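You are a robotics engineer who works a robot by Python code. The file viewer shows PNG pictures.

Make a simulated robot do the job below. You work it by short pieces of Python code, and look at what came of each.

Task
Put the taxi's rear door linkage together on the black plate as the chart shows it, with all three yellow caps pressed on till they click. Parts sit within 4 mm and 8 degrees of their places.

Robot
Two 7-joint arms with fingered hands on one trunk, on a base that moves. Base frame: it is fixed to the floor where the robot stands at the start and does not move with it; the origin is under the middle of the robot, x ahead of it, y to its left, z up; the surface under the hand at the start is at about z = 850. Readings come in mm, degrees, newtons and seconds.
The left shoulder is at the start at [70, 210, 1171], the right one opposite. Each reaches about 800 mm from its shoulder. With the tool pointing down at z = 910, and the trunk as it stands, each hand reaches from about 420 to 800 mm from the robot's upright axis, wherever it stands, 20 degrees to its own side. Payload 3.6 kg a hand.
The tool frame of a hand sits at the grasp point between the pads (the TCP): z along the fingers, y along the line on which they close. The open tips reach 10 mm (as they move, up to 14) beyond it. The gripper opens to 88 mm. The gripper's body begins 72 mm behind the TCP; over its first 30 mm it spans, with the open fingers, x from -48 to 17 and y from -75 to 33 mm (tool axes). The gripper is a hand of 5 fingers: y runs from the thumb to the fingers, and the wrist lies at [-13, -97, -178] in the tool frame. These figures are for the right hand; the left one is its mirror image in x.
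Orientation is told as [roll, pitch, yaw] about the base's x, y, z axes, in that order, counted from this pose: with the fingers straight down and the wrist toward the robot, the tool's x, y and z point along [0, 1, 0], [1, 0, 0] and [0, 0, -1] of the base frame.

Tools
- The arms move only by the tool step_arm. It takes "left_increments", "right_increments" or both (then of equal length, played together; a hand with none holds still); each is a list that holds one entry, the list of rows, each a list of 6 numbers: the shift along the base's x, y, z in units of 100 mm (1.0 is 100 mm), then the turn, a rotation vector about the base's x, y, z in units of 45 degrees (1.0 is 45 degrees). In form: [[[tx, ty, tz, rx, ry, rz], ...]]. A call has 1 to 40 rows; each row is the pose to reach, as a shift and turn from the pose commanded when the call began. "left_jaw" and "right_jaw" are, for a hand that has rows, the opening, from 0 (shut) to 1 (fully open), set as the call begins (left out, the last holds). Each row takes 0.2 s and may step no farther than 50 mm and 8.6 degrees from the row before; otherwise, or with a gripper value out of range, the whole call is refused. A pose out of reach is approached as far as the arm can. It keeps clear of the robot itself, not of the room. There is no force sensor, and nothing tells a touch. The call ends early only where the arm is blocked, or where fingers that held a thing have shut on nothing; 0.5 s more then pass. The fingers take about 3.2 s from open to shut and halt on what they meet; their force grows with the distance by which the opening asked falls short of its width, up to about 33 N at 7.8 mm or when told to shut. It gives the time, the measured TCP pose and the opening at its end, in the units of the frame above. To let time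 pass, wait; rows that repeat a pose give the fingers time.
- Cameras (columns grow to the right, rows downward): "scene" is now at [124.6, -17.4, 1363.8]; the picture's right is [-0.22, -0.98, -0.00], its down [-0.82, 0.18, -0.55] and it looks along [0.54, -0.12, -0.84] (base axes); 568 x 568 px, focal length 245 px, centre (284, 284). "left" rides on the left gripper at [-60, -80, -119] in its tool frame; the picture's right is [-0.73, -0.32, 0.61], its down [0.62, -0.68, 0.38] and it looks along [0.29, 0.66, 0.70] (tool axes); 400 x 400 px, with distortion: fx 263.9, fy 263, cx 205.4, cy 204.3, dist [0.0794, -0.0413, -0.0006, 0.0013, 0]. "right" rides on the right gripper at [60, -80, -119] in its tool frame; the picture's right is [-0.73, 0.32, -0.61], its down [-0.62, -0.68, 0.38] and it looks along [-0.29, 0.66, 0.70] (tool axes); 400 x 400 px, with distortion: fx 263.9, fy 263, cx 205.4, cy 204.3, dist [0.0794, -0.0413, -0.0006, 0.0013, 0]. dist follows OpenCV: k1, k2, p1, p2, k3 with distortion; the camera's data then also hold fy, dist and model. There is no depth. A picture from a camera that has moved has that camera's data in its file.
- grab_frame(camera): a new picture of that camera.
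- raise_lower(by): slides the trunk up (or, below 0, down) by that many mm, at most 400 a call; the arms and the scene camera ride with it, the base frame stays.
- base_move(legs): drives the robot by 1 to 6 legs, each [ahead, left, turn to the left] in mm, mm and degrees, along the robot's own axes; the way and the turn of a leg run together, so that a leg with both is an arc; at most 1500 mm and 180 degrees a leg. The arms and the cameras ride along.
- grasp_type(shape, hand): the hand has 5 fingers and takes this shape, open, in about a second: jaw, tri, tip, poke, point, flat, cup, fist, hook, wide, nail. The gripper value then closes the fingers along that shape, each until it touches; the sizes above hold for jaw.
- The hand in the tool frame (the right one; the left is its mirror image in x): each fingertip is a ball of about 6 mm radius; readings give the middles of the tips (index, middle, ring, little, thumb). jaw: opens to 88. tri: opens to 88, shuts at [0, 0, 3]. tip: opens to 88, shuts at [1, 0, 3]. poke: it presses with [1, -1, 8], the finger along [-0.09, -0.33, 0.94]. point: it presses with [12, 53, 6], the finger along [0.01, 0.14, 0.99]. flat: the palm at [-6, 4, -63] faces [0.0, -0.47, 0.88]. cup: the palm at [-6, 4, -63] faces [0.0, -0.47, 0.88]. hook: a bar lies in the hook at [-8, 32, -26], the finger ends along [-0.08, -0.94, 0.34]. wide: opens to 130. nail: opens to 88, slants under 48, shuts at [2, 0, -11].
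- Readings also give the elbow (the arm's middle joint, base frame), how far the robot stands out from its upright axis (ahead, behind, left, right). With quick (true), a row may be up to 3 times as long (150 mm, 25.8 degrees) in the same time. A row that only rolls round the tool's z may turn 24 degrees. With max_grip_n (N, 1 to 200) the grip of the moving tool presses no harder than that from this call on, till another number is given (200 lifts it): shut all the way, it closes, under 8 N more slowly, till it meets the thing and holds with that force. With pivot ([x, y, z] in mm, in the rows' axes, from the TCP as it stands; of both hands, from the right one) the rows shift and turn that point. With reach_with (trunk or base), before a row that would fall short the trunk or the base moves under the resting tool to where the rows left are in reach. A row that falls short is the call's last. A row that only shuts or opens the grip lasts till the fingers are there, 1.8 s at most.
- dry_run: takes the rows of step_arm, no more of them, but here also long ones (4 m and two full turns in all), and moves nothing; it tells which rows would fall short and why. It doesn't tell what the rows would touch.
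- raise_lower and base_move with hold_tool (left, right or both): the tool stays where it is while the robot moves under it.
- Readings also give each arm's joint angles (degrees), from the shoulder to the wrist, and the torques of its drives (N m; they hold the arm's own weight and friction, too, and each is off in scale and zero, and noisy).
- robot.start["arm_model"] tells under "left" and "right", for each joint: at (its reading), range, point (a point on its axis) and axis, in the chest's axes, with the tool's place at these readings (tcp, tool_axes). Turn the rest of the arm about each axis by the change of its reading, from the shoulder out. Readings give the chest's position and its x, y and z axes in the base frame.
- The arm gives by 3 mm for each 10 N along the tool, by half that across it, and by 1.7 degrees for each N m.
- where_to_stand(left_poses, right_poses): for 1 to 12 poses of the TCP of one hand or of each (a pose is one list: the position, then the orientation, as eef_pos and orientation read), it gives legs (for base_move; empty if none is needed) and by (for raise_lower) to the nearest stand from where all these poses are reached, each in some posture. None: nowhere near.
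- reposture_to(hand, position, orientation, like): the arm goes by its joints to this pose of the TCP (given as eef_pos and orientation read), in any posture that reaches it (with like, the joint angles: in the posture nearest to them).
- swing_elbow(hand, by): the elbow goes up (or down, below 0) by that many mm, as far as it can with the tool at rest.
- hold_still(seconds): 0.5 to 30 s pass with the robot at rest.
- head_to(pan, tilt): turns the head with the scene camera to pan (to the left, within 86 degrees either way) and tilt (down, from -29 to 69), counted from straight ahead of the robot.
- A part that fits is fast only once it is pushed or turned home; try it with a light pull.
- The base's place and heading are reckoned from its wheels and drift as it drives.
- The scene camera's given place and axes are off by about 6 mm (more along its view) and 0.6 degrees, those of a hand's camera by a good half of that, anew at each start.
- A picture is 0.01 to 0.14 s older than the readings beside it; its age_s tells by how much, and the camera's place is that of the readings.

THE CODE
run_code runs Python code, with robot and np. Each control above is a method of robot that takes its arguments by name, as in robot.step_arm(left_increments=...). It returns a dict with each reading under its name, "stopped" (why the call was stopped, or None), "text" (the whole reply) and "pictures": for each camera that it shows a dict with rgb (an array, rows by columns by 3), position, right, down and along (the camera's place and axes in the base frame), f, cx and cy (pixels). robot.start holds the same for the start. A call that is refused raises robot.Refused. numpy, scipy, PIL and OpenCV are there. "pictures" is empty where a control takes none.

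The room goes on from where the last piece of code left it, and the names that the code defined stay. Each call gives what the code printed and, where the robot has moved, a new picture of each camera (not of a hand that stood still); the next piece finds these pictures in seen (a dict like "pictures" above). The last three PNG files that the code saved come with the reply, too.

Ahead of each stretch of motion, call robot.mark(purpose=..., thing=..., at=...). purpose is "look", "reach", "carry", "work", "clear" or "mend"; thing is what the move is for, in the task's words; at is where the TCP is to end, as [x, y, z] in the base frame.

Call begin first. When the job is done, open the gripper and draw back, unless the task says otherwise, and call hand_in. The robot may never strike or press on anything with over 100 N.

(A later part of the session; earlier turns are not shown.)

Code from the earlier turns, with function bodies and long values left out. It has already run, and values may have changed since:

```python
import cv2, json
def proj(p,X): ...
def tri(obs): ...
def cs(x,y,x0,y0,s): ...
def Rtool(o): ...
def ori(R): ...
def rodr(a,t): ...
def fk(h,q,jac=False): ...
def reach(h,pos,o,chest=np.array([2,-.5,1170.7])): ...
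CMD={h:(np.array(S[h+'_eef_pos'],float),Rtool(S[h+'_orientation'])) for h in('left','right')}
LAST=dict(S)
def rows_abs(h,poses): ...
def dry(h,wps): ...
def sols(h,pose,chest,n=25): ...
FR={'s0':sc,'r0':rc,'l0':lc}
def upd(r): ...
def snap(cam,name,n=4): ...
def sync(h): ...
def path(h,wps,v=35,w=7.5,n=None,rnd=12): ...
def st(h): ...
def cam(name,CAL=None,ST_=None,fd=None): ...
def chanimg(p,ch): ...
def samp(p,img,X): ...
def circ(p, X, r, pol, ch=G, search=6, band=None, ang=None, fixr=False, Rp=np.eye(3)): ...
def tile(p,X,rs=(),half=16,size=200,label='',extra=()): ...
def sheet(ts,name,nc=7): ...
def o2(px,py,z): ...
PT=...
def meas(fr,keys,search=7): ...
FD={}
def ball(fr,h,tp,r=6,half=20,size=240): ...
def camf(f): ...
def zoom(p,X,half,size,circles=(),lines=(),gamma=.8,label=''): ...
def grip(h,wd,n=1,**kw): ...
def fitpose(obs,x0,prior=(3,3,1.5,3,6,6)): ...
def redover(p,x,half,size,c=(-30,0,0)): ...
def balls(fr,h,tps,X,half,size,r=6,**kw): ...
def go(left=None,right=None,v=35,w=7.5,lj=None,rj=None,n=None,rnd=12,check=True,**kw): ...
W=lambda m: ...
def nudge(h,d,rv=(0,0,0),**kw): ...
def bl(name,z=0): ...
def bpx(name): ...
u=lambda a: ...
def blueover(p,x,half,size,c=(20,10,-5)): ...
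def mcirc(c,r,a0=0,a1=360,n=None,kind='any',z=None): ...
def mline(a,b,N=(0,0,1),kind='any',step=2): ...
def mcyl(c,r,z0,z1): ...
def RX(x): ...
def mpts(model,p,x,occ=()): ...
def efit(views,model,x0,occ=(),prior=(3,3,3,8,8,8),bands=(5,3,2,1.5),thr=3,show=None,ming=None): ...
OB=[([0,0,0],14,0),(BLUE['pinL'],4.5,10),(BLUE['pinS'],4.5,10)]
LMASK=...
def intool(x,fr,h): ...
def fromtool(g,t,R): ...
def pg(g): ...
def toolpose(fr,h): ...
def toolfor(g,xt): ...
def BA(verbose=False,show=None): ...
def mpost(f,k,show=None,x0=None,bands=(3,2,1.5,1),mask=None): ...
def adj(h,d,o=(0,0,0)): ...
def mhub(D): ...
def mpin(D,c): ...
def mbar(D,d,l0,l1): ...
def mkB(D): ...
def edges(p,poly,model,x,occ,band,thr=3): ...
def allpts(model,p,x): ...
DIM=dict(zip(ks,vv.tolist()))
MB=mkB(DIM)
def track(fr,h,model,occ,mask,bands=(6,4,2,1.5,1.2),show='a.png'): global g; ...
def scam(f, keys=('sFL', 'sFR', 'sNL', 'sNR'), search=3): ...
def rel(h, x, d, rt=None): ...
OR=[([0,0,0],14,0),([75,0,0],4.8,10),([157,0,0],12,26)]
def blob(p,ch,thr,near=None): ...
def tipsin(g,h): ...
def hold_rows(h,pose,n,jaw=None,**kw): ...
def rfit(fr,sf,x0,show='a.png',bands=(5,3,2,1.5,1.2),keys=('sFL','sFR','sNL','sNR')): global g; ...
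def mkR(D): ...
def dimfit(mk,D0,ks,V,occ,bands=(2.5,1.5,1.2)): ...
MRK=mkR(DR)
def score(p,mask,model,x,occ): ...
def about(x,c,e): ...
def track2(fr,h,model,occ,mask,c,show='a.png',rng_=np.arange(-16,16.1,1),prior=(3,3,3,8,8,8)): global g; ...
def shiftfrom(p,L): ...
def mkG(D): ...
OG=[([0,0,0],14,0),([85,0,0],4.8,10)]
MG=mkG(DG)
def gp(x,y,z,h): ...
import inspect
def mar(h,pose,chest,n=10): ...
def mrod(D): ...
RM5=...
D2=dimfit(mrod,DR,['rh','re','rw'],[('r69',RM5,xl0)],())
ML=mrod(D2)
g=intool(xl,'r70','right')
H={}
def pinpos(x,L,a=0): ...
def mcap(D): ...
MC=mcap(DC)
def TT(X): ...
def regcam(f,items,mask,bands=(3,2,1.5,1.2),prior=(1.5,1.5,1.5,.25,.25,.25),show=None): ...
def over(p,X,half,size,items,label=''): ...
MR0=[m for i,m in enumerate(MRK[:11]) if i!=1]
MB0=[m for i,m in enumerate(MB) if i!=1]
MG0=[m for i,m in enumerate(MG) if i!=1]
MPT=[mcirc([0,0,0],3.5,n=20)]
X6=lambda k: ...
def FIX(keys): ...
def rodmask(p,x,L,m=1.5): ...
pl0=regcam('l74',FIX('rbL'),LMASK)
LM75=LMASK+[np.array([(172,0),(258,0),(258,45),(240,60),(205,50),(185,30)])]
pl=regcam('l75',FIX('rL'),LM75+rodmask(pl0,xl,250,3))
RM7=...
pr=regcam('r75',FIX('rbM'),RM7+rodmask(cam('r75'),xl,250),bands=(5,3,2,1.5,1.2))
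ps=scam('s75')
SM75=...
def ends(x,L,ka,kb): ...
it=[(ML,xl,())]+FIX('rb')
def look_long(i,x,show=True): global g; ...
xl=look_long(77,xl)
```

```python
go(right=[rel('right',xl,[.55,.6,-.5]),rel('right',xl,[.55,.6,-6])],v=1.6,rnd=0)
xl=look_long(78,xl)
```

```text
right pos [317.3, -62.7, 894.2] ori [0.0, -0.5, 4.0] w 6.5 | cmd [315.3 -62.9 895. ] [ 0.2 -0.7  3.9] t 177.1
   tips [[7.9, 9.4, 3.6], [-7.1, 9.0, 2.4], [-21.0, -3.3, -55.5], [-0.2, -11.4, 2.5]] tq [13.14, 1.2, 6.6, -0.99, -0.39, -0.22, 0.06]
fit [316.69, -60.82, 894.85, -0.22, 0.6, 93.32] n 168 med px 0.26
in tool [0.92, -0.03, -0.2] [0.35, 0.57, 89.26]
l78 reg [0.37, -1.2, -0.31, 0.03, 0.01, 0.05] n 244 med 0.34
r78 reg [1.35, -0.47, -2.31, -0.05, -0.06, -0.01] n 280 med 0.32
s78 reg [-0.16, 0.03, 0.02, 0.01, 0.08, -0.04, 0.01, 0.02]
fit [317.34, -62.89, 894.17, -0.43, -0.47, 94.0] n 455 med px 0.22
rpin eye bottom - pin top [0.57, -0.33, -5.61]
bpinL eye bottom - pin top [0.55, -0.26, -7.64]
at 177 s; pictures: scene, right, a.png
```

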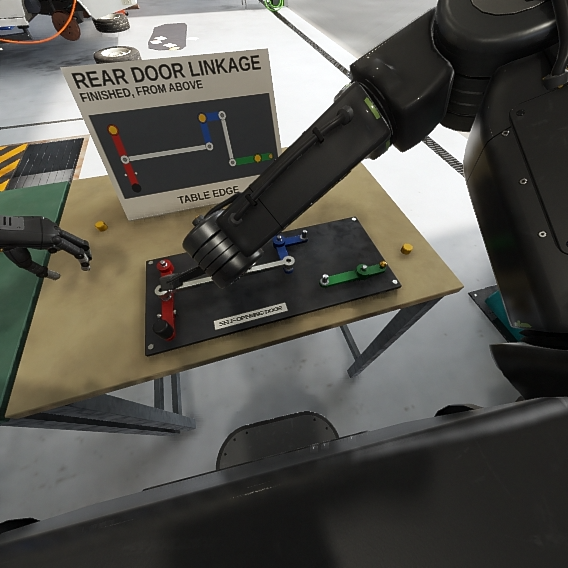

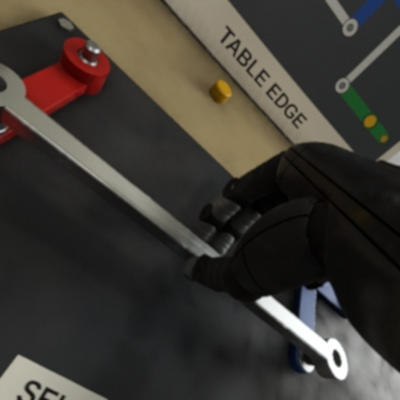

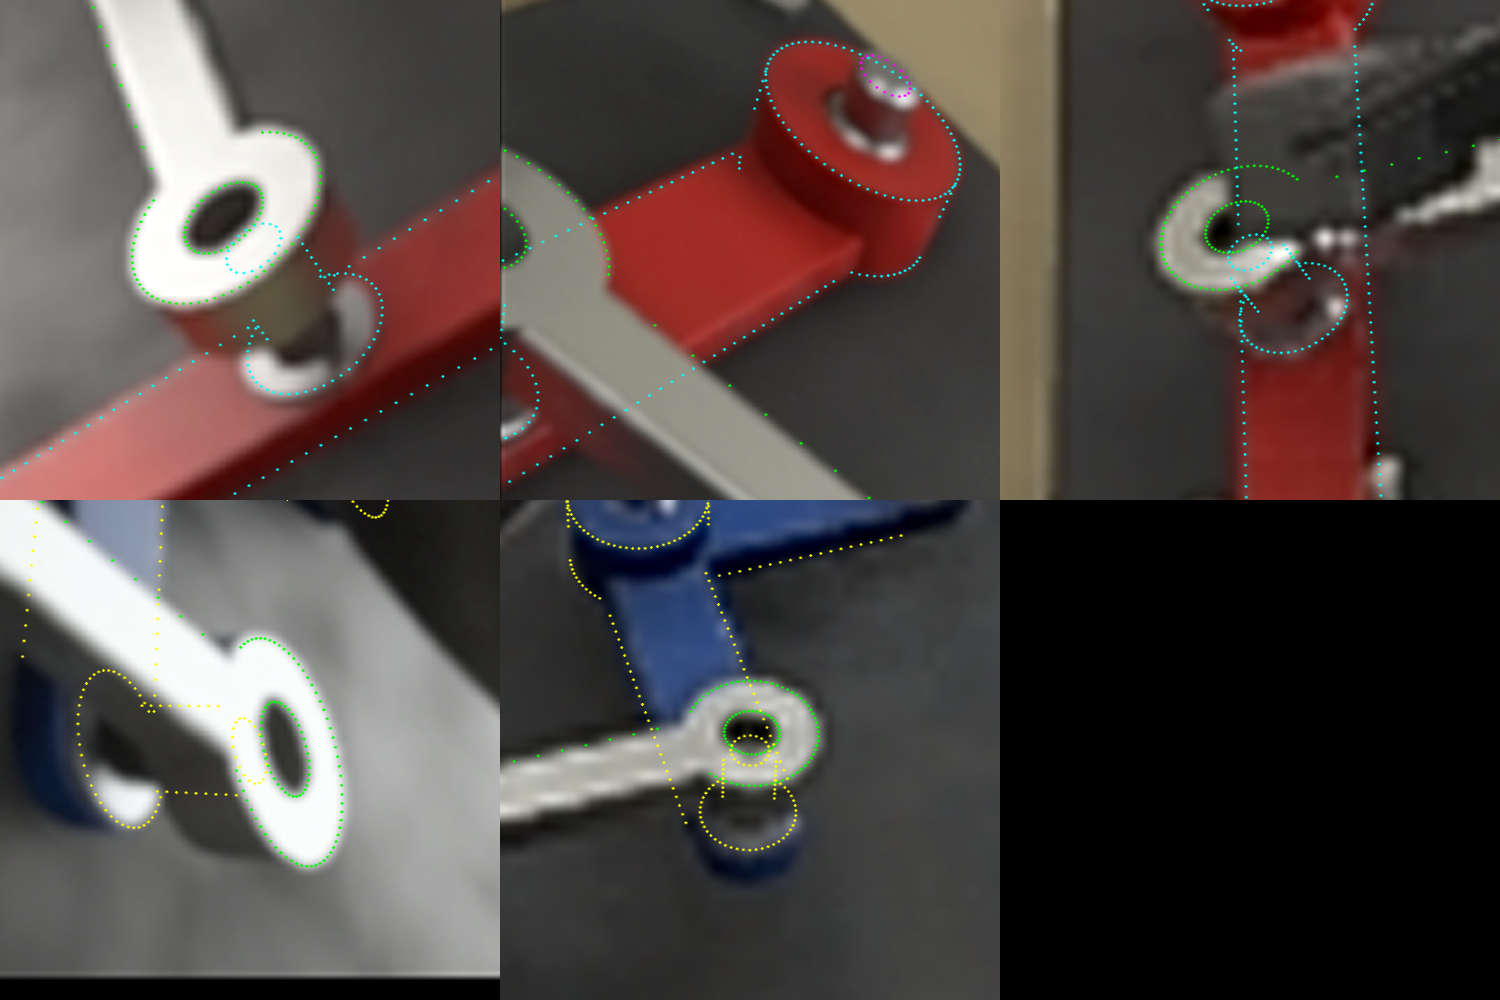

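```python
nudge('right',[-.2,0.1,-12],v=3)
xl=look_long(79,xl)
```

```text
right pos [318.0, -63.7, 882.1] ori [0.0, -0.5, 4.0] w 6.5 | cmd [315.1 -62.8 883. ] [ 0.2 -0.7  3.9] t 178.6
   tips [[7.9, 9.4, 3.6], [-7.1, 9.0, 2.4], [-21.0, -3.3, -55.5], [-0.2, -11.4, 2.5]] tq [12.88, 0.92, 6.44, -0.8, -0.34, -0.27, 0.08]
fit [316.36, -61.82, 882.55, -1.24, 1.26, 93.22] n 167 med px 0.22
in tool [1.09, -0.0, -0.09] [-0.72, 1.14, 89.22]
l79 reg [0.6, -0.97, -0.63, 0.1, -0.01, 0.08] n 222 med 0.27
r79 reg [1.09, 0.46, -1.72, -0.11, 0.02, -0.15] n 255 med 0.30
s79 reg [-0.16, 0.03, 0.03, 0.01, 0.07, -0.04, 0.0, 0.01]
fit [316.95, -62.62, 882.36, -1.03, 0.03, 93.83] n 458 med px 0.23
rpin eye bottom - pin top [0.69, -0.12, -18.5]
bpinL eye bottom - pin top [-0.06, -0.11, -18.38]
at 179 s; pictures: scene, right, a.png
```

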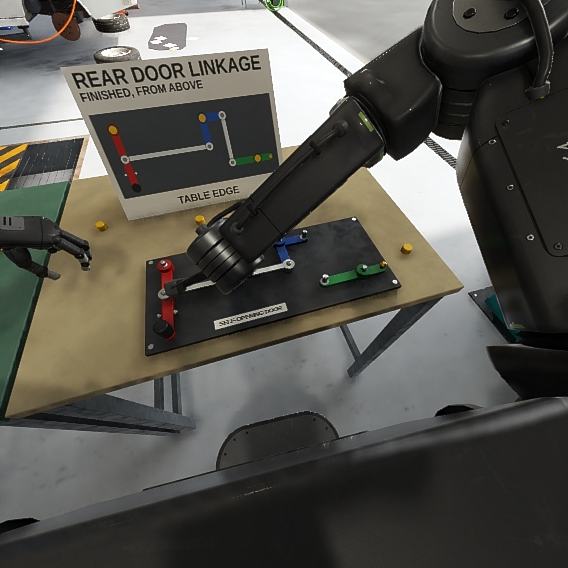

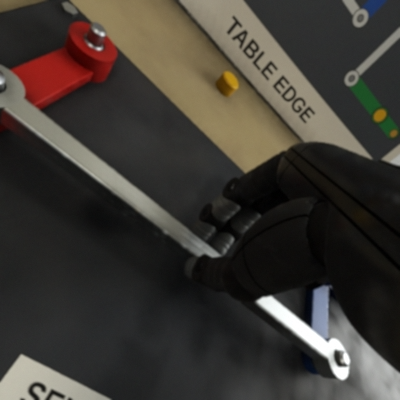

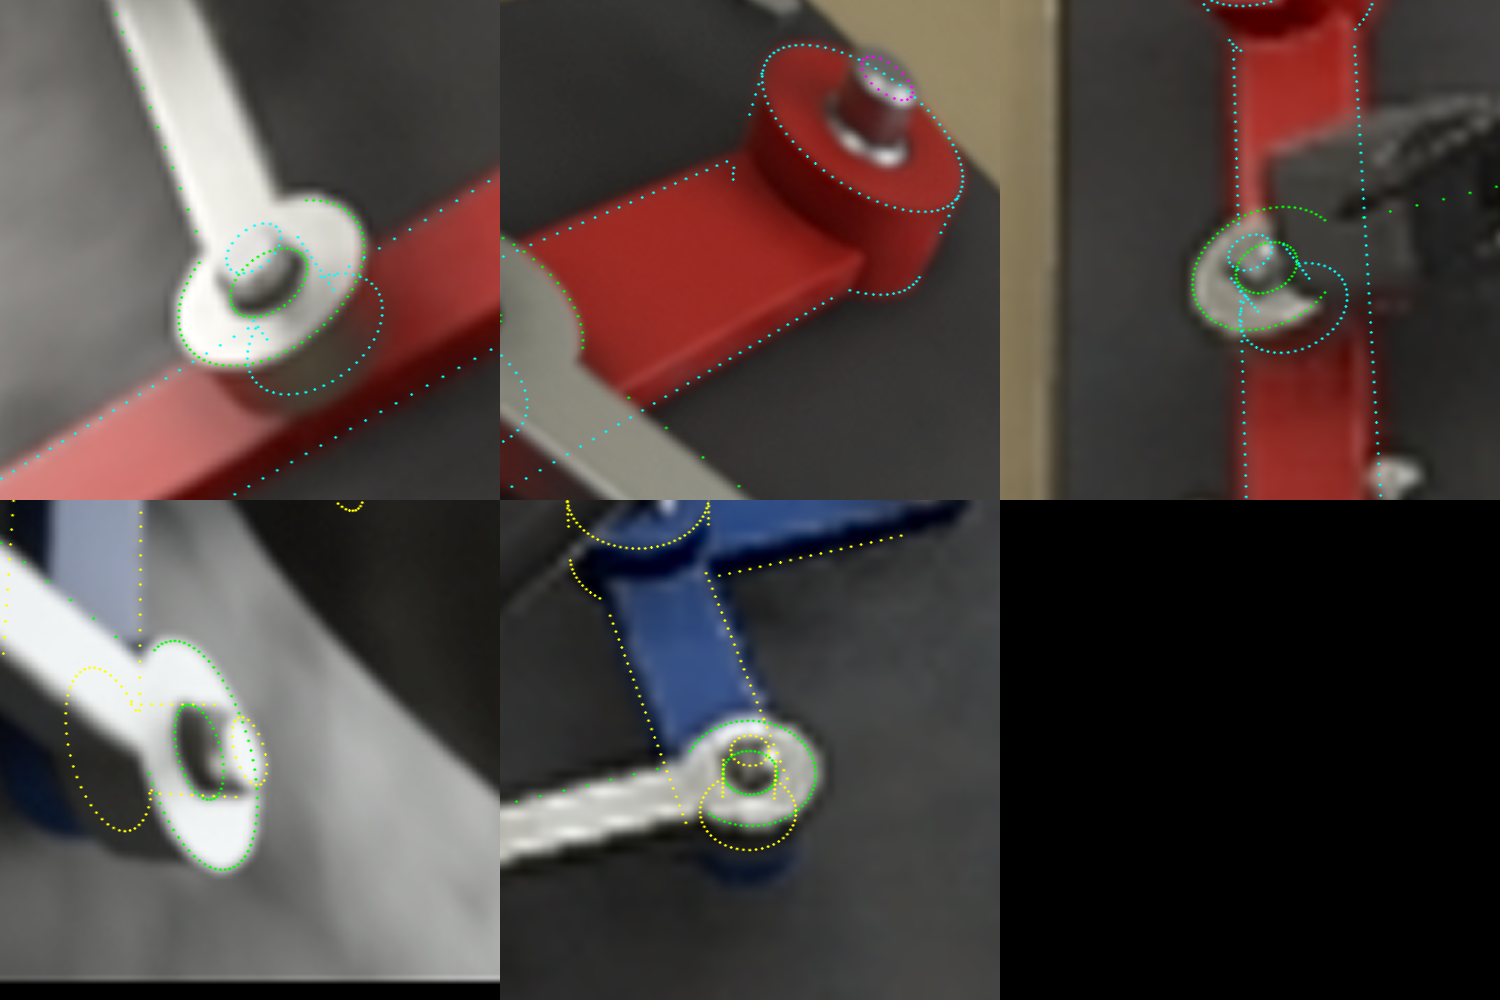

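```python
XLONG=np.r_[xl[:3],0,0,xl[5]]
DS=dict(D2,L=130);MS=mrod(DS)
xs=efit([(camf('s74') if 's74' in FD else scam('s74'),None),(camf('l74'),LMASK)],MS,np.r_[TT([529,-211,863.2]),0,0,94.7],(),prior=(3,3,.1,.01,.01,3),bands=(2,1.5,1.2),show='b.png')
robot.mark(purpose="clear",thing="long rod",at=[317,-63,915])
grip('right',28)
robot.mark(purpose="reach",thing="short rod",at=[xs[0],xs[1],862])
p0,R0=CMD['right'];o=(0,-1,xs[5]-90)
go(right=[(p0+[0,0,35],R0),(np.r_[xs[:2]-[8,-5],912],o),(np.r_[xs[:2],868],o)],v=32,rnd=12)
snap('right','r80');snap('scene','s80');snap('left','l80')
xs=efit([(cam('r80'),RM5)],MS,xs,(),prior=(3,3,2,.01,.01,3),bands=(8,5,3,2,1.5),show='a.png')
g=intool(xs,'r80','right');pg(g);tipsin(g,'right')
```

```text
s74 reg [0.0, 0.03, 0.02, 0.01, -0.01, -0.02, -0.01, -0.02]
fit [529.32, -212.72, 863.06, -0.0, 0.0, 94.79] n 498 med px 0.21
right pos [316.9, -63.0, 879.3] ori [0.0, -0.5, 4.1] w 27.7 | cmd [315.1 -62.8 883. ] [ 0.2 -0.7  3.9] t 180.4
[[8.3, 20.0, 2.8], [-6.7, 20.2, 2.7], [-21.6, -6.9, -46.9], [-29.5, -7.0, -52.0], [0.4, -20.9, 2.9]] [13.43, 1.65, 6.5, -0.64, -0.29, -0.23, 0.08]
right pos [531.3, -213.0, 867.1] ori [0.2, -1.5, 8.7] w 27.7 | cmd [ 529.3 -212.7  868. ] [ 0.  -1.   4.8] t 183.4
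   tips [[8.3, 20.0, 2.8], [-6.7, 20.2, 2.7], [-21.6, -6.9, -46.9], [0.4, -20.9, 2.9]] tq [16.74, -1.48, 7.78, -1.1, -0.23, 0.22, 0.1]
fit [528.56, -213.37, 864.02, -0.0, -0.0, 94.64] n 209 med px 0.24
in tool [-0.52, -1.82, 4.04] [0.77, -0.24, 89.8]
tips in part [[10.4, -21.1, 1.8], [-4.6, -22.4, 1.9], [-0.5, 19.1, 0.6]]
at 183 s; pictures: scene, right, b.png, a.png
```

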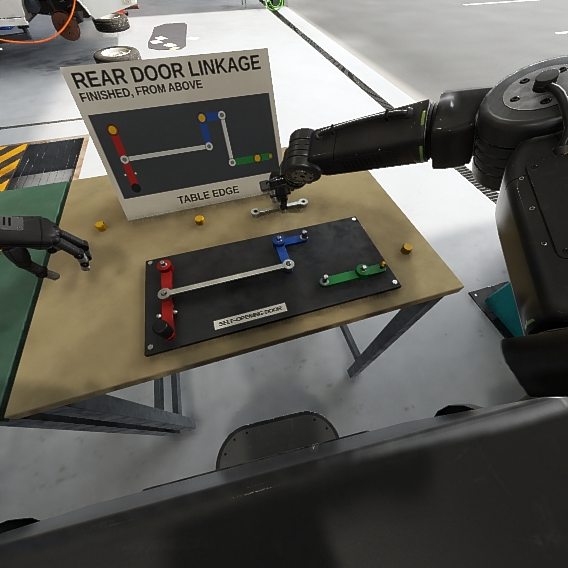

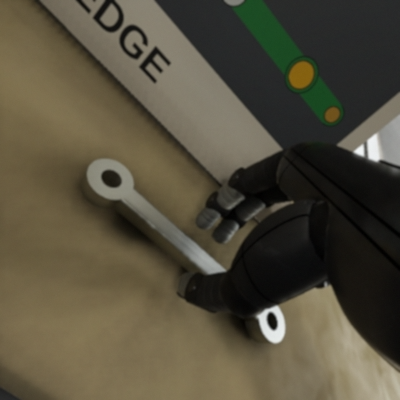

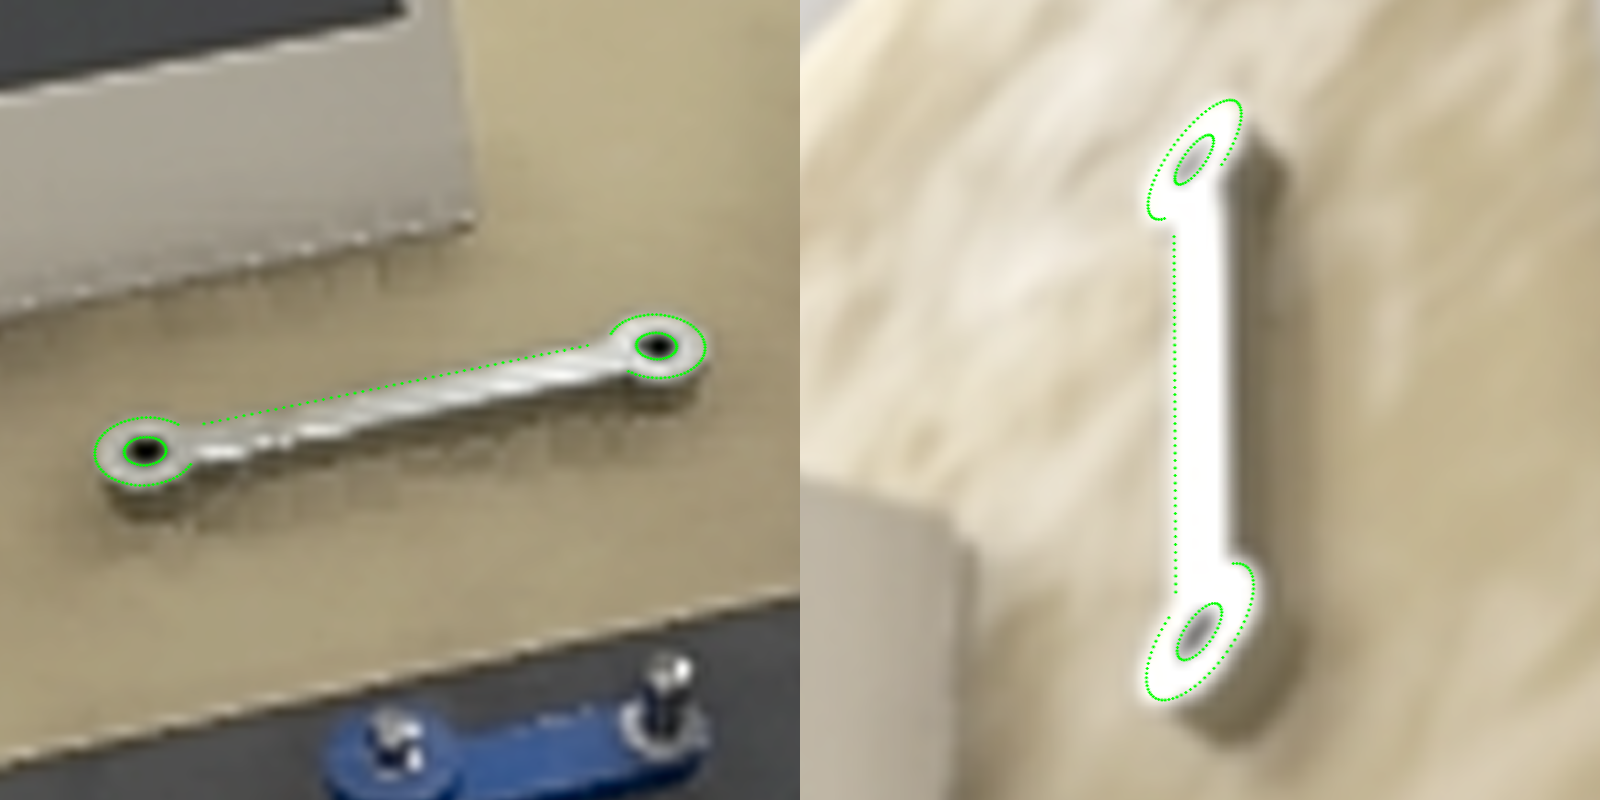

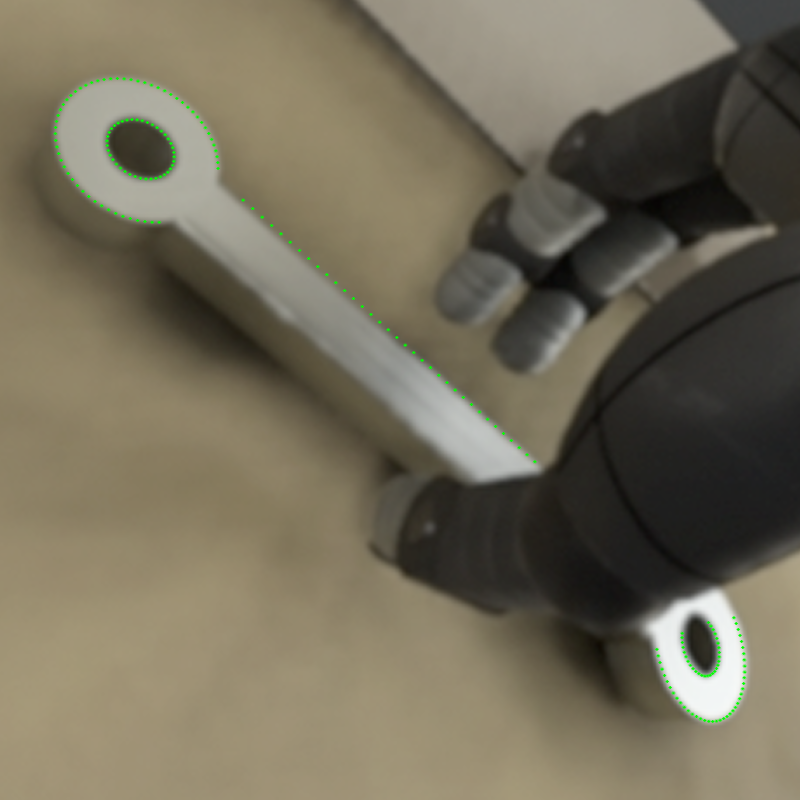

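```python
RM8=[np.array([(193,228),(203,190),(280,140),(400,140),(400,385),(372,365),(338,315),(322,290),(280,305),(255,319),(235,319),(175,298),(175,270),(226,266),(240,240),(215,248)])]
DS=dimfit(mrod,DS,['rh','re','rw'],[('r80',RM8,np.r_[xs[:3],xs[5]])],(),bands=(3,2,1.5,1.2));MS=mrod(DS)
xs=efit([(cam('r80'),RM8)],MS,xs,(),prior=(3,3,2,.01,.01,3),bands=(3,2,1.5))
g=intool(xs,'r80','right');pg(g);print(toolpose('r80','right')[0],ori(toolpose('r80','right')[1]))
dv=CMD['right'][1]@(g[0]-[0.2,-0.3,-1.5]);print(dv)
assert np.linalg.norm(dv[:2])<3 and -7<dv[2]<-4
nudge('right',dv,n=2)
grip('right',0,max_grip_n=12)
xs=track('r81','right',MS,(),RM7,bands=(5,3,2,1.5));tipsin(g,'right')
```

```text
{'rh': 5.06, 're': 12.13, 'rw': 5.02} 0.14638511244871014
[[ 528.7 -213.4  864.    94.7]]
fit [528.74, -213.4, 863.98, -0.0, 0.0, 94.71] n 222 med px 0.15
in tool [-0.58, -1.64, 4.08] [0.77, -0.24, 89.87]
[ 530.2 -212.6  868.1] [-0.2 -0.8  4.8]
[-1.  -0.9 -5.6]
right pos [530.1, -213.3, 863.1] ori [-0.1, -1.5, 8.7] w 27.7 | cmd [ 528.3 -213.7  862.4] [ 0.  -1.   4.8] t 184.2
   tips [[8.3, 20.0, 2.8], [-6.7, 20.2, 2.7], [-21.6, -6.9, -46.9], [0.4, -20.9, 2.9]] tq [16.64, -0.26, 7.53, -0.73, -0.24, 0.23, 0.1]
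right pos [530.0, -213.3, 863.1] ori [0.0, -1.5, 8.7] w 6.0 | cmd [ 528.3 -213.7  862.4] [ 0.  -1.   4.8] t 186.0
[[6.6, 10.8, 2.5], [-7.7, 10.4, 4.0], [-21.2, -6.0, -51.7], [-30.1, -6.3, -56.2], [-0.1, -9.3, 3.2]] [17.35, -0.72, 7.7, -0.89, -0.21, 0.18, 0.1]
fit [529.66, -212.92, 855.63, -2.5, 2.0, 93.67] n 185 med px 0.53
in tool [0.6, 0.13, 7.36] [-1.71, 1.93, 88.8]
tips in part [[6.7, -10.2, 4.9], [-7.5, -11.0, 2.9], [-1.7, 9.3, 4.3]]
at 186 s; pictures: scene, right, a.png
```

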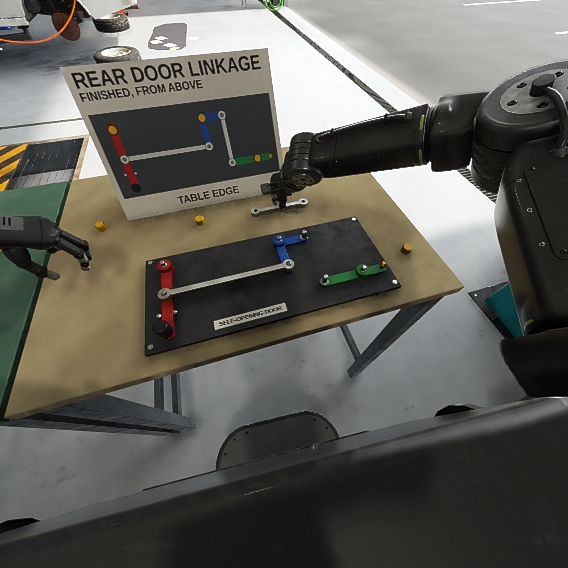

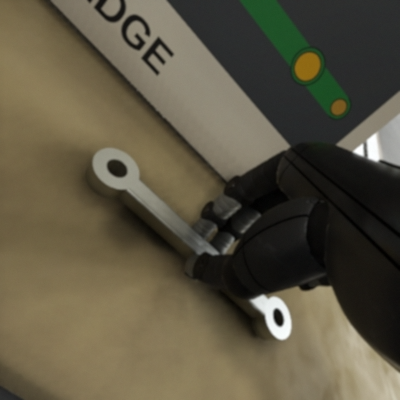

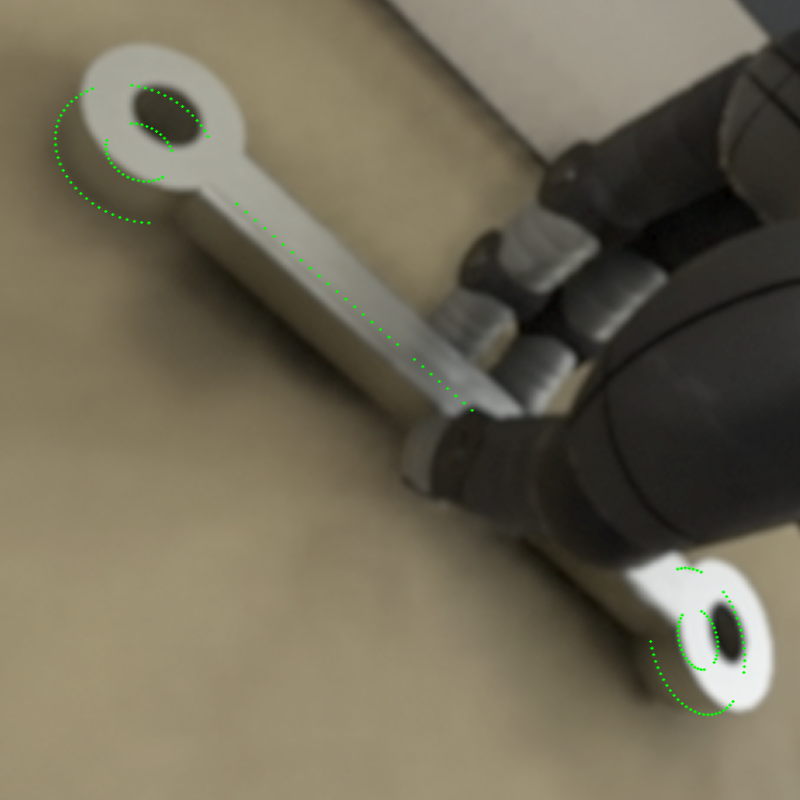

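```python
xs=efit([(cam('r81'),RM7)],MS,np.array([528.74,-213.4,863.98,0,0,94.7]),(),bands=(5,3,2,1.5,1.2),show='a.png');g=intool(xs,'r81','right');pg(g);tipsin(g,'right')
print(LAST['text'])
t,R=toolpose('r81','right');print(t,ori(R))
p_,R_,_,_=fk('right',LAST['right_joint angles']);A=np.array(LAST['chest axes']).T;print(A@p_+LAST['chest position'],ori(A@R_))
```

```text
fit [530.05, -212.72, 864.36, -0.31, 0.1, 93.65] n 224 med px 0.14
in tool [0.75, 0.78, -1.35] [0.47, 0.03, 88.74]
tips in part [[6.8, -9.5, -3.6], [-7.5, -10.5, -5.2], [-1.7, 9.9, -4.8]]
time_s: 0.0
left_eef_pos: [522.6, 44.9, 1156.0]
left_orientation: [0.0, 0.1, 0.1]
left_gripper_width: 88.0
left_shape: jaw
left_fingertips: [[-4.2, 49.7, 1.5], [9.1, 49.8, 3.5], [22.6, 50.0, -0.3], [35.3, 48.3, -15.9], [0.8, -50.2, 0.9]]
left_joint angles: [121.3, 28.0, -97.9, 102.7, 82.6, -80.9, 75.7]
left_joint torques: [13.01, 0.17, 5.88, -2.54, -0.58, 0.13, 0.01]
left_elbow: [315.6, 329.0, 1311.9]
right_eef_pos: [378.9, -376.6, 1193.9]
right_orientation: [0.1, 0.1, 0.1]
right_gripper_width: 87.5
right_shape: jaw
right_fingertips: [[5.1, 49.0, 1.9], [-8.6, 49.5, 3.3], [-23.9, 49.8, -0.5], [-36.4, 48.8, -15.5], [-0.3, -49.9, 0.9]]
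right_joint angles: [35.0, 119.3, -9.7, 122.0, 110.6, -65.5, 25.5]
right_joint torques: [3.01, 10.59, 6.79, -1.84, -0.14, 0.35, 0.07]
right_elbow: [11.0, -480.3, 1306.2]
trunk travel left (down, up): [-706.0, 234.0]
robot x, y, heading: [0.8, 0.5, 0.3]
stands out: [587.0, 267.0, 390.0, 557.0]
chest position: [2.0, -0.5, 1170.7]
chest axes: [[1.0, 0.0, -0.002], [0.0, 1.0, 0.0011], [0.002, -0.0011, 1.0]]
head pan, tilt: [-12.5, 56.5]
[ 529.4 -213.6  863. ] [-0.1 -0.8  4.9]
[ 529.2 -212.8  864.1] [-0.2 -0.9  4.7]
at 186 s; pictures: a.png
```

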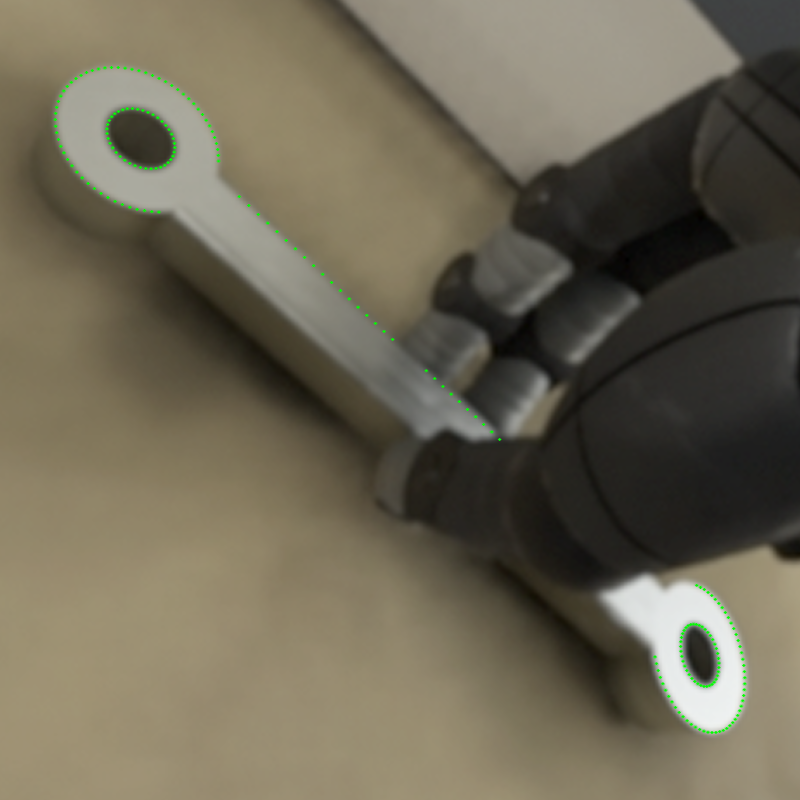

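```python
ps=scam('s80')
for k,M,O in(('bpost',MB0,OB),('gpost',MG0,OG)):
    efit([(ps,rodmask(ps,XLONG,250))],M,H[k],O,prior=(.3,.3,.1,.01,.01,3),bands=(2,1.5,1.2))
d=PT['gpin']-PT['bpinS'];hd=np.degrees(np.arctan2(d[1],d[0]))%360;c=(PT['gpin']+PT['bpinS'])/2;print(hd,c,np.linalg.norm(d))
robot.mark(purpose="carry",thing="short rod",at=[c[0],c[1],881])
p0,R0=CMD['right']
go(right=[(p0+[0,0,30],R0),toolfor(g,np.r_[xs[:2]+[-35,-6],920,0,0,110]),toolfor(g,np.r_[c[:2],920,0,0,hd]),toolfor(g,np.r_[c[:2],908,0,0,hd])],v=17,w=6,rnd=6)
xs=track('r82','right',MS,(),RM7,bands=(8,5,3,2,1.5,1.2));tipsin(g,'right');snap('scene','s82');snap('left','l82')
```

```text
s80 reg [0.11, -0.02, -0.06, -0.01, -0.05, 0.02, 0.02, -0.01]
fit [400.18, -182.67, 878.78, -0.0, 0.0, -175.72] n 241 med px 0.23
fit [280.41, -335.88, 878.8, -0.0, -0.0, 93.55] n 261 med px 0.19
183.94859009690322 [ 339.7 -246.6  888.8] 129.66740366952644
right pos [341.4, -248.4, 906.5] ori [0.4, -1.4, 99.1] w 6.2 | cmd [ 340.5 -247.3  906.6] [-0.   0.5 90.4] t 190.5
   tips [[6.6, 10.8, 2.5], [-7.7, 10.4, 4.0], [-21.2, -3.7, -54.8], [-0.1, -9.3, 3.2]] tq [13.01, -1.6, 8.58, 0.16, 0.25, 0.21, 0.11]
fit [339.55, -248.94, 908.66, 1.16, -1.73, -174.45] n 223 med px 0.12
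in tool [0.45, 0.51, -1.75] [0.86, -1.53, 95.1]
tips in part [[6.7, -10.1, -3.9], [-7.6, -10.6, -5.1], [-1.3, 9.5, -5.4]]
at 190 s; pictures: scene, right, a.png
```

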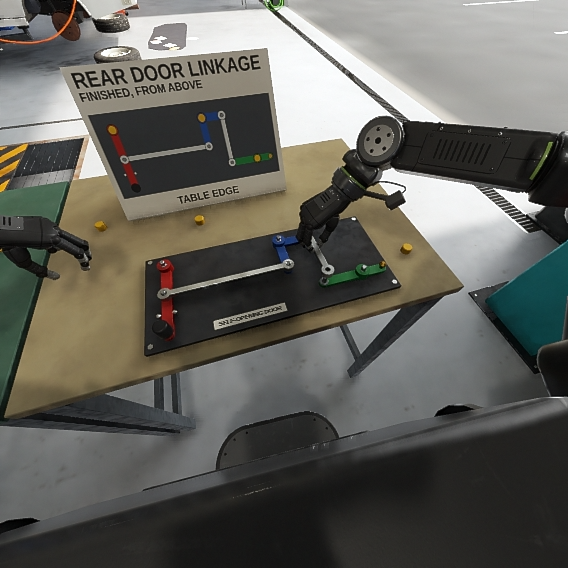

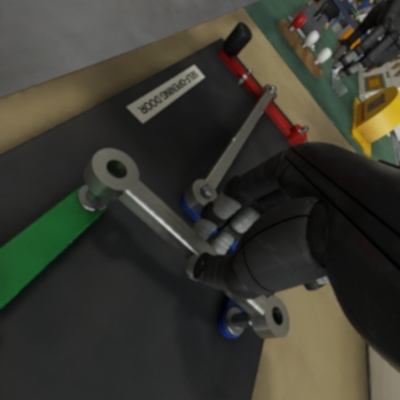

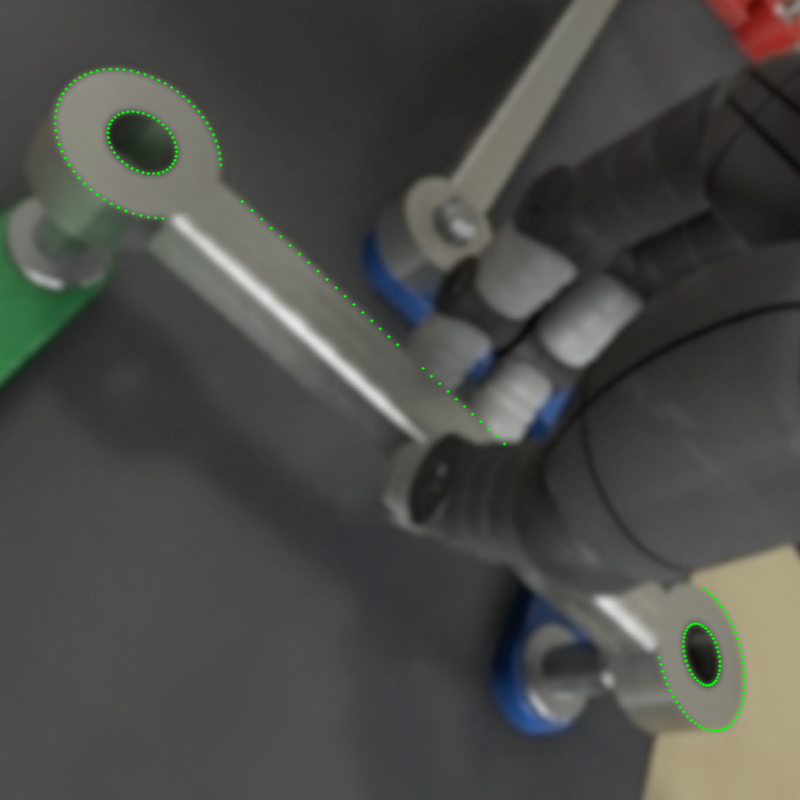

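```python
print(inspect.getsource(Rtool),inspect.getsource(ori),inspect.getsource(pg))
R0=np.array([[0,1,0],[1,0,0],[0,0,-1.]])
print(ori(CMD['right'][1]),LAST['right_orientation'],ori(CMD['left'][1]),LAST['left_orientation']);pg(g)
import types
used=set()
for n_,f_ in list(globals().items()):
    if isinstance(f_,types.FunctionType) and f_.__globals__ is globals():
        def walk(co):
            yield from co.co_names
            for k_ in co.co_consts:
                if isinstance(k_,types.CodeType): yield from walk(k_)
        used|={a_ for a_ in walk(f_.__code__) if a_ in globals() and not callable(globals()[a_])}
print(sorted(used))
H['bpost'][5]=-175.95;H['gpost'][5]=93.6
def look_short(i):
    global g
    f='%d'%i
    if 'r'+f not in FR:
        for c_ in('right','scene'): snap(c_,c_[0]+f)
    x1=efit([(cam('r'+f),RM7)],MS,fromtool(g,*toolpose('r'+f,'right')),(),bands=(8,5,3,2,1.5,1.2));g=intool(x1,'r'+f,'right');pg(g)
    mk=RM7+rodmask(cam('r'+f),x1,130,1)
    EY=[m for m in ML if len(m['P'])!=40]
    MBs=MB0
    items=[(MG0,H['gpost'],OG),(mpin(DIM,[0,60,0])+mbar(DIM,[0,1,0],25,60),H['bpost'],OB),(EY,XLONG,())]
    pr=regcam('r'+f,items,mk,bands=(5,3,2,1.5,1.2));ps=scam('s'+f,('sFL','sNL','sNR','sFR'))
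    x=efit([(pr,RM7)],MS,x1,(),bands=(6,4,2,1.5,1.2))
    for k in('gpin','bpinS'):
        y=efit([(pr,mk)],mpin(DIM,[0,0,0]),np.r_[PT[k][:2],878.8,0,0,0],[([0,0,0],4.8,10)],prior=(1,1,.01,.01,.01,.01),bands=(3,2,1.5,1.2));print(k,'seen - model',(y[:2]-PT[k][:2]).round(2).tolist())
    ends(x,130,'gpin','bpinS')
    e=x[:3]+RX(x)@[65,0,0];X_,r_,_=circ(ps,e,5.1,1,search=2);X2,r2,_=circ(ps,e,12,-1,search=2,ang=np.arange(45,325,7.5));print('scene: green eye seen - fit',(X_-e).round(2).tolist(),(X2-e).round(2).tolist())
    it=[(MS,x,())]+items
    sheet([over(pr,PT['gpin'],55,500,it),over(pr,PT['bpinS'],50,500,it),over(ps,PT['gpin'],22,500,it)],'a.png',3);return x
PT['bpinS']=pinpos(H['bpost'],60,90);PT['gpin']=pinpos(H['gpost'],85)
xs=look_short(82)
```

```text
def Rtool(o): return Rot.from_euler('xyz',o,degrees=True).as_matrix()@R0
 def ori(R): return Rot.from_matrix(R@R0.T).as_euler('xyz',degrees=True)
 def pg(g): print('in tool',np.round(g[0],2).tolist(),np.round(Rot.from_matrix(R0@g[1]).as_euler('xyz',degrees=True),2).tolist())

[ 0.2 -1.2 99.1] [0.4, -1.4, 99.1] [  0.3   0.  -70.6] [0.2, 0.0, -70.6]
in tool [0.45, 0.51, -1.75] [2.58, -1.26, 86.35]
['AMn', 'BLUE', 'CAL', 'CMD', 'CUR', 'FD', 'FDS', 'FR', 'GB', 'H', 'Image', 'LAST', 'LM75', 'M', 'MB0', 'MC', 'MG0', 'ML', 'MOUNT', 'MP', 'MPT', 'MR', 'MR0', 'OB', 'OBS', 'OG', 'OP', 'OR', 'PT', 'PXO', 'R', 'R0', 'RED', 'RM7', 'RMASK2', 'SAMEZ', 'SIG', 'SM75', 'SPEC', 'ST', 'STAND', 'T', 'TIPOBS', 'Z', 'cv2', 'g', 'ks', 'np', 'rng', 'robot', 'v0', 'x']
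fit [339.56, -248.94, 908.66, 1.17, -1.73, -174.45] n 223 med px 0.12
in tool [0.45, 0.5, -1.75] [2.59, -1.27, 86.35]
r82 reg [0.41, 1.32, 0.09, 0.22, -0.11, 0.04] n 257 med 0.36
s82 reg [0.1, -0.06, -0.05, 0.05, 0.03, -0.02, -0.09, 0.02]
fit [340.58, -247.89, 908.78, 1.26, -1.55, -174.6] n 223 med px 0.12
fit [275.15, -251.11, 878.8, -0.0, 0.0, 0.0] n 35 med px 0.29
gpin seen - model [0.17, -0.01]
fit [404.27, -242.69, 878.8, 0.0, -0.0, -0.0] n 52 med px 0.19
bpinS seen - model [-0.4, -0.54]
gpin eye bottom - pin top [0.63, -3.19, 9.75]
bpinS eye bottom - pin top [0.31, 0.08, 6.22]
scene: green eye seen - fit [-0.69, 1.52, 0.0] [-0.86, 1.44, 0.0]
at 190 s; pictures: a.png
```

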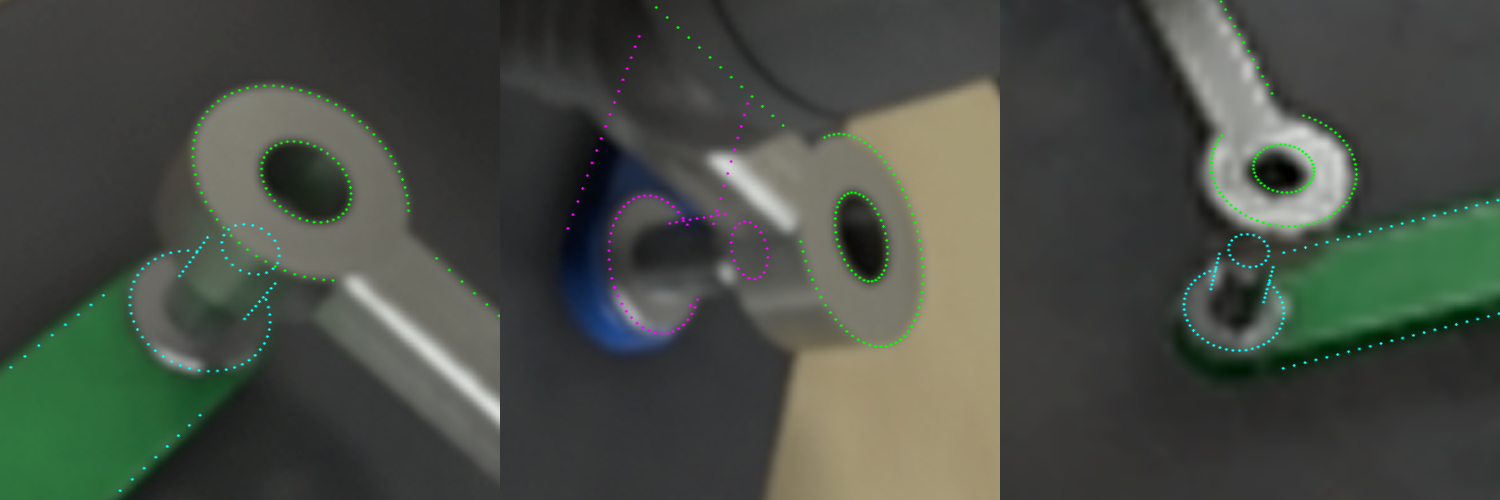

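```python
def joint_short(i,x):
    f='%d'%i;pr=camf('r'+f);ps=camf('s'+f)
    v=proj(ps,x[:3]+RX(x)@[20,0,0])[1];SM=[np.array([(0,0),(568,0),(568,v),(0,v)])]
    x=efit([(pr,RM7),(ps,SM),(ps,SM),(ps,SM)],MS,x,(),bands=(2,1.5,1.2));ends(x,130,'gpin','bpinS')
    e=x[:3]+RX(x)@[65,0,0];X_,r_,_=circ(ps,e,5.1,1,search=2);print('scene: green eye seen - fit',(X_-e).round(2).tolist());return x
xs=joint_short(82,xs)
d=PT['gpin']-PT['bpinS']+[.4,.4,0];hd=np.degrees(np.arctan2(d[1],d[0]));c=(PT['gpin']+PT['bpinS'])/2-[.1,.2,0]
dv=np.r_[c[:2],903.3]-xs[:3];print(dv,hd)
assert np.abs(dv[:2]).max()<3
go(right=[rel('right',xs,dv,[0.3,0,hd])],n=3)
xs=joint_short(83,look_short(83))
```

```text
fit [340.43, -247.52, 908.29, 0.88, -1.06, -175.01] n 562 med px 0.14
gpin eye bottom - pin top [0.51, -2.27, 8.69]
bpinS eye bottom - pin top [0.3, 0.09, 6.29]
scene: green eye seen - fit [0.23, 0.28, 0.0]
[-0.7  0.7 -5. ] -176.21587467855326
right pos [340.7, -246.4, 900.2] ori [-0.9, -1.6, 98.0] w 7.0 | cmd [ 339.9 -246.6  901.6] [-0.9 -1.7 97.9] t 191.6
   tips [[6.6, 10.6, 2.9], [-5.6, 9.3, 3.6], [-21.3, -2.9, -55.6], [-0.5, -10.7, 3.0]] tq [13.74, -1.41, 8.72, 0.14, 0.27, 0.15, 0.08]
fit [340.75, -246.96, 902.03, 19.78, -0.96, -172.35] n 192 med px 0.63
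in tool [-0.76, 0.96, -1.63] [21.3, -1.8, 89.63]
r83 reg [0.13, 0.75, 0.19, 0.04, -0.11, 0.08] n 234 med 0.35
s83 reg [0.11, -0.06, -0.05, 0.05, 0.03, -0.03, -0.08, 0.02]
fit [340.27, -247.68, 902.89, -0.81, 0.75, -171.32] n 220 med px 0.11
fit [275.46, -251.31, 878.8, -0.0, 0.0, -0.0] n 23 med px 0.10
gpin seen - model [0.49, -0.2]
fit [404.2, -242.44, 878.8, 0.0, -0.0, 0.0] n 45 med px 0.26
bpinS seen - model [-0.47, -0.29]
gpin eye bottom - pin top [1.18, -6.18, 1.23]
bpinS eye bottom - pin top [-0.01, 4.47, 2.94]
scene: green eye seen - fit [-0.98, 1.24, 0.0] [-1.02, 1.24, 0.0]
fit [340.11, -247.35, 902.41, -1.12, 1.25, -171.69] n 559 med px 0.17
gpin eye bottom - pin top [1.06, -5.37, 0.19]
bpinS eye bottom - pin top [-0.03, 4.46, 3.03]
scene: green eye seen - fit [-0.08, 0.1, 0.0]
at 192 s; pictures: scene, right, a.png
```

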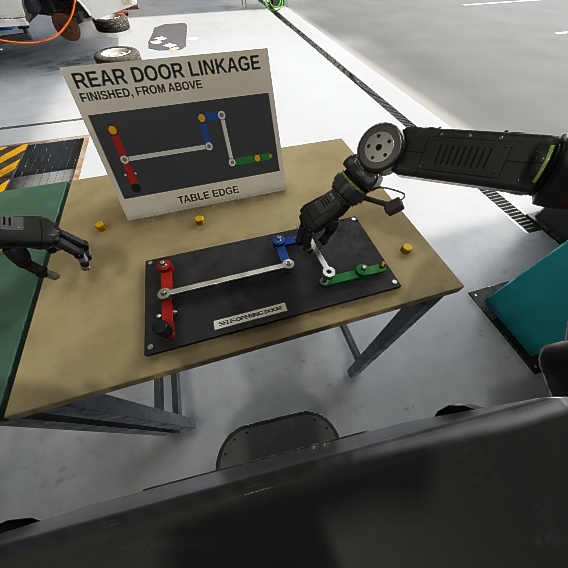

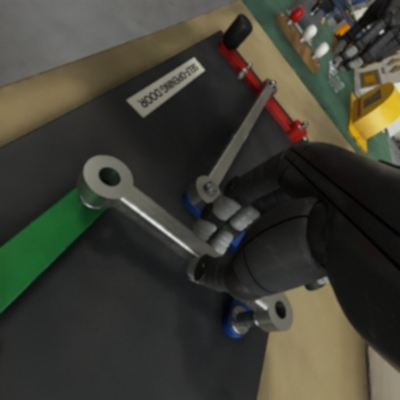

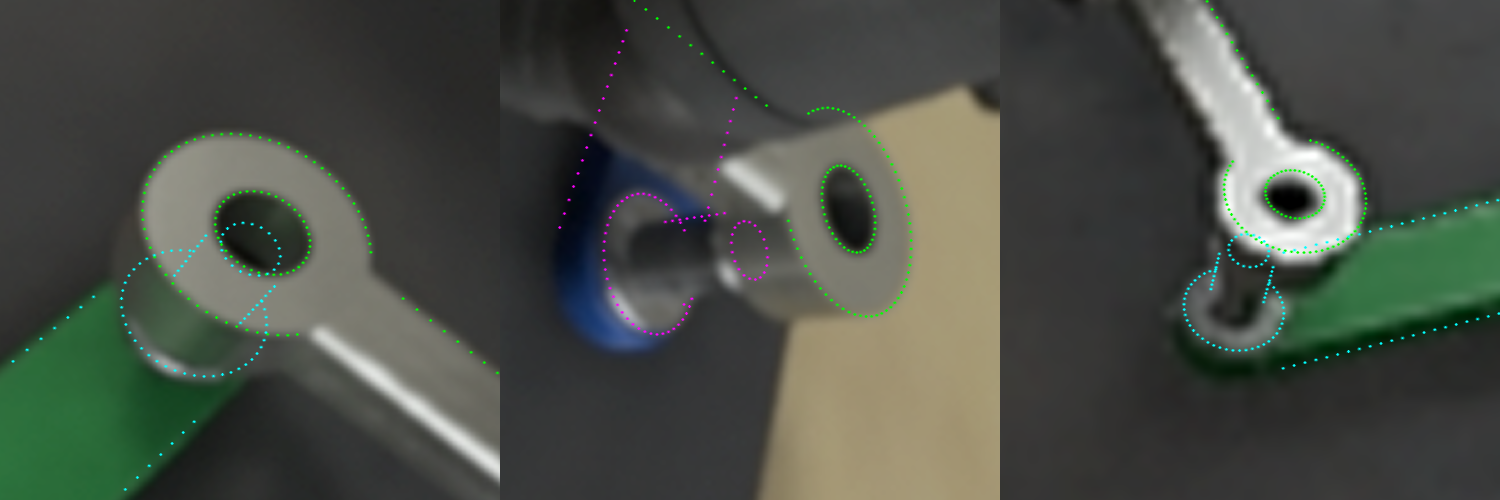

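```python
x1=efit([(cam('r83'),RM7)],MS,xs,(),bands=(4,2,1.5,1.2));g=intool(x1,'r83','right');pg(g);tipsin(g,'right')
dv=np.r_[c[:2],902.9]-xs[:3];print(dv)
go(right=[rel('right',xs,dv,[-.2,0,hd])],n=3)
xs=joint_short(84,look_short(84));tipsin(g,'right')
```

```text
fit [339.85, -248.47, 902.51, -0.84, 0.62, -171.32] n 220 med px 0.11
in tool [0.34, -0.4, -2.17] [0.67, -0.24, 90.7]
tips in part [[6.1, -11.1, -5.0], [-6.1, -9.7, -5.6], [-0.7, 10.3, -5.3]]
[-0.4  0.5  0.5]
right pos [341.3, -246.5, 902.3] ori [0.2, -0.7, 93.5] w 5.9 | cmd [ 339.5 -246.   902.1] [ 0.4 -0.8 93.4] t 192.6
   tips [[7.4, 9.9, 2.9], [-7.2, 9.5, 2.9], [-22.0, -2.5, -54.8], [-0.5, -10.7, 2.9]] tq [13.56, -0.62, 8.97, -0.09, 0.29, 0.15, 0.11]
fit [339.12, -247.71, 903.46, 1.51, -0.01, -177.37] n 222 med px 0.13
in tool [0.71, 0.0, -1.66] [2.15, 0.33, 89.06]
r84 reg [-0.16, 1.41, -0.34, 0.19, -0.1, 0.14] n 248 med 0.34
s84 reg [0.1, -0.06, -0.05, 0.05, 0.03, -0.03, -0.07, 0.02]
fit [339.49, -246.56, 903.18, 1.62, 0.21, -177.42] n 222 med px 0.13
fit [275.02, -251.04, 878.8, 0.0, 0.0, 0.0] n 33 med px 0.19
gpin seen - model [0.05, 0.06]
fit [403.97, -242.8, 878.8, -0.0, -0.0, -0.0] n 36 med px 0.09
bpinS seen - model [-0.69, -0.65]
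gpin eye bottom - pin top [-0.35, 1.28, 2.15]
bpinS eye bottom - pin top [-0.18, -1.83, 2.62]
scene: green eye seen - fit [-0.74, 1.22, 0.0] [-0.76, 1.32, 0.0]
fit [339.36, -246.24, 902.72, 1.27, 0.69, -177.78] n 561 med px 0.16
gpin eye bottom - pin top [-0.41, 2.08, 1.14]
bpinS eye bottom - pin top [-0.21, -1.83, 2.71]
scene: green eye seen - fit [0.07, 0.12, 0.0]
tips in part [[6.9, -9.9, -4.1], [-7.7, -9.8, -4.2], [-1.4, 10.5, -5.0]]
at 193 s; pictures: scene, right, a.png
```

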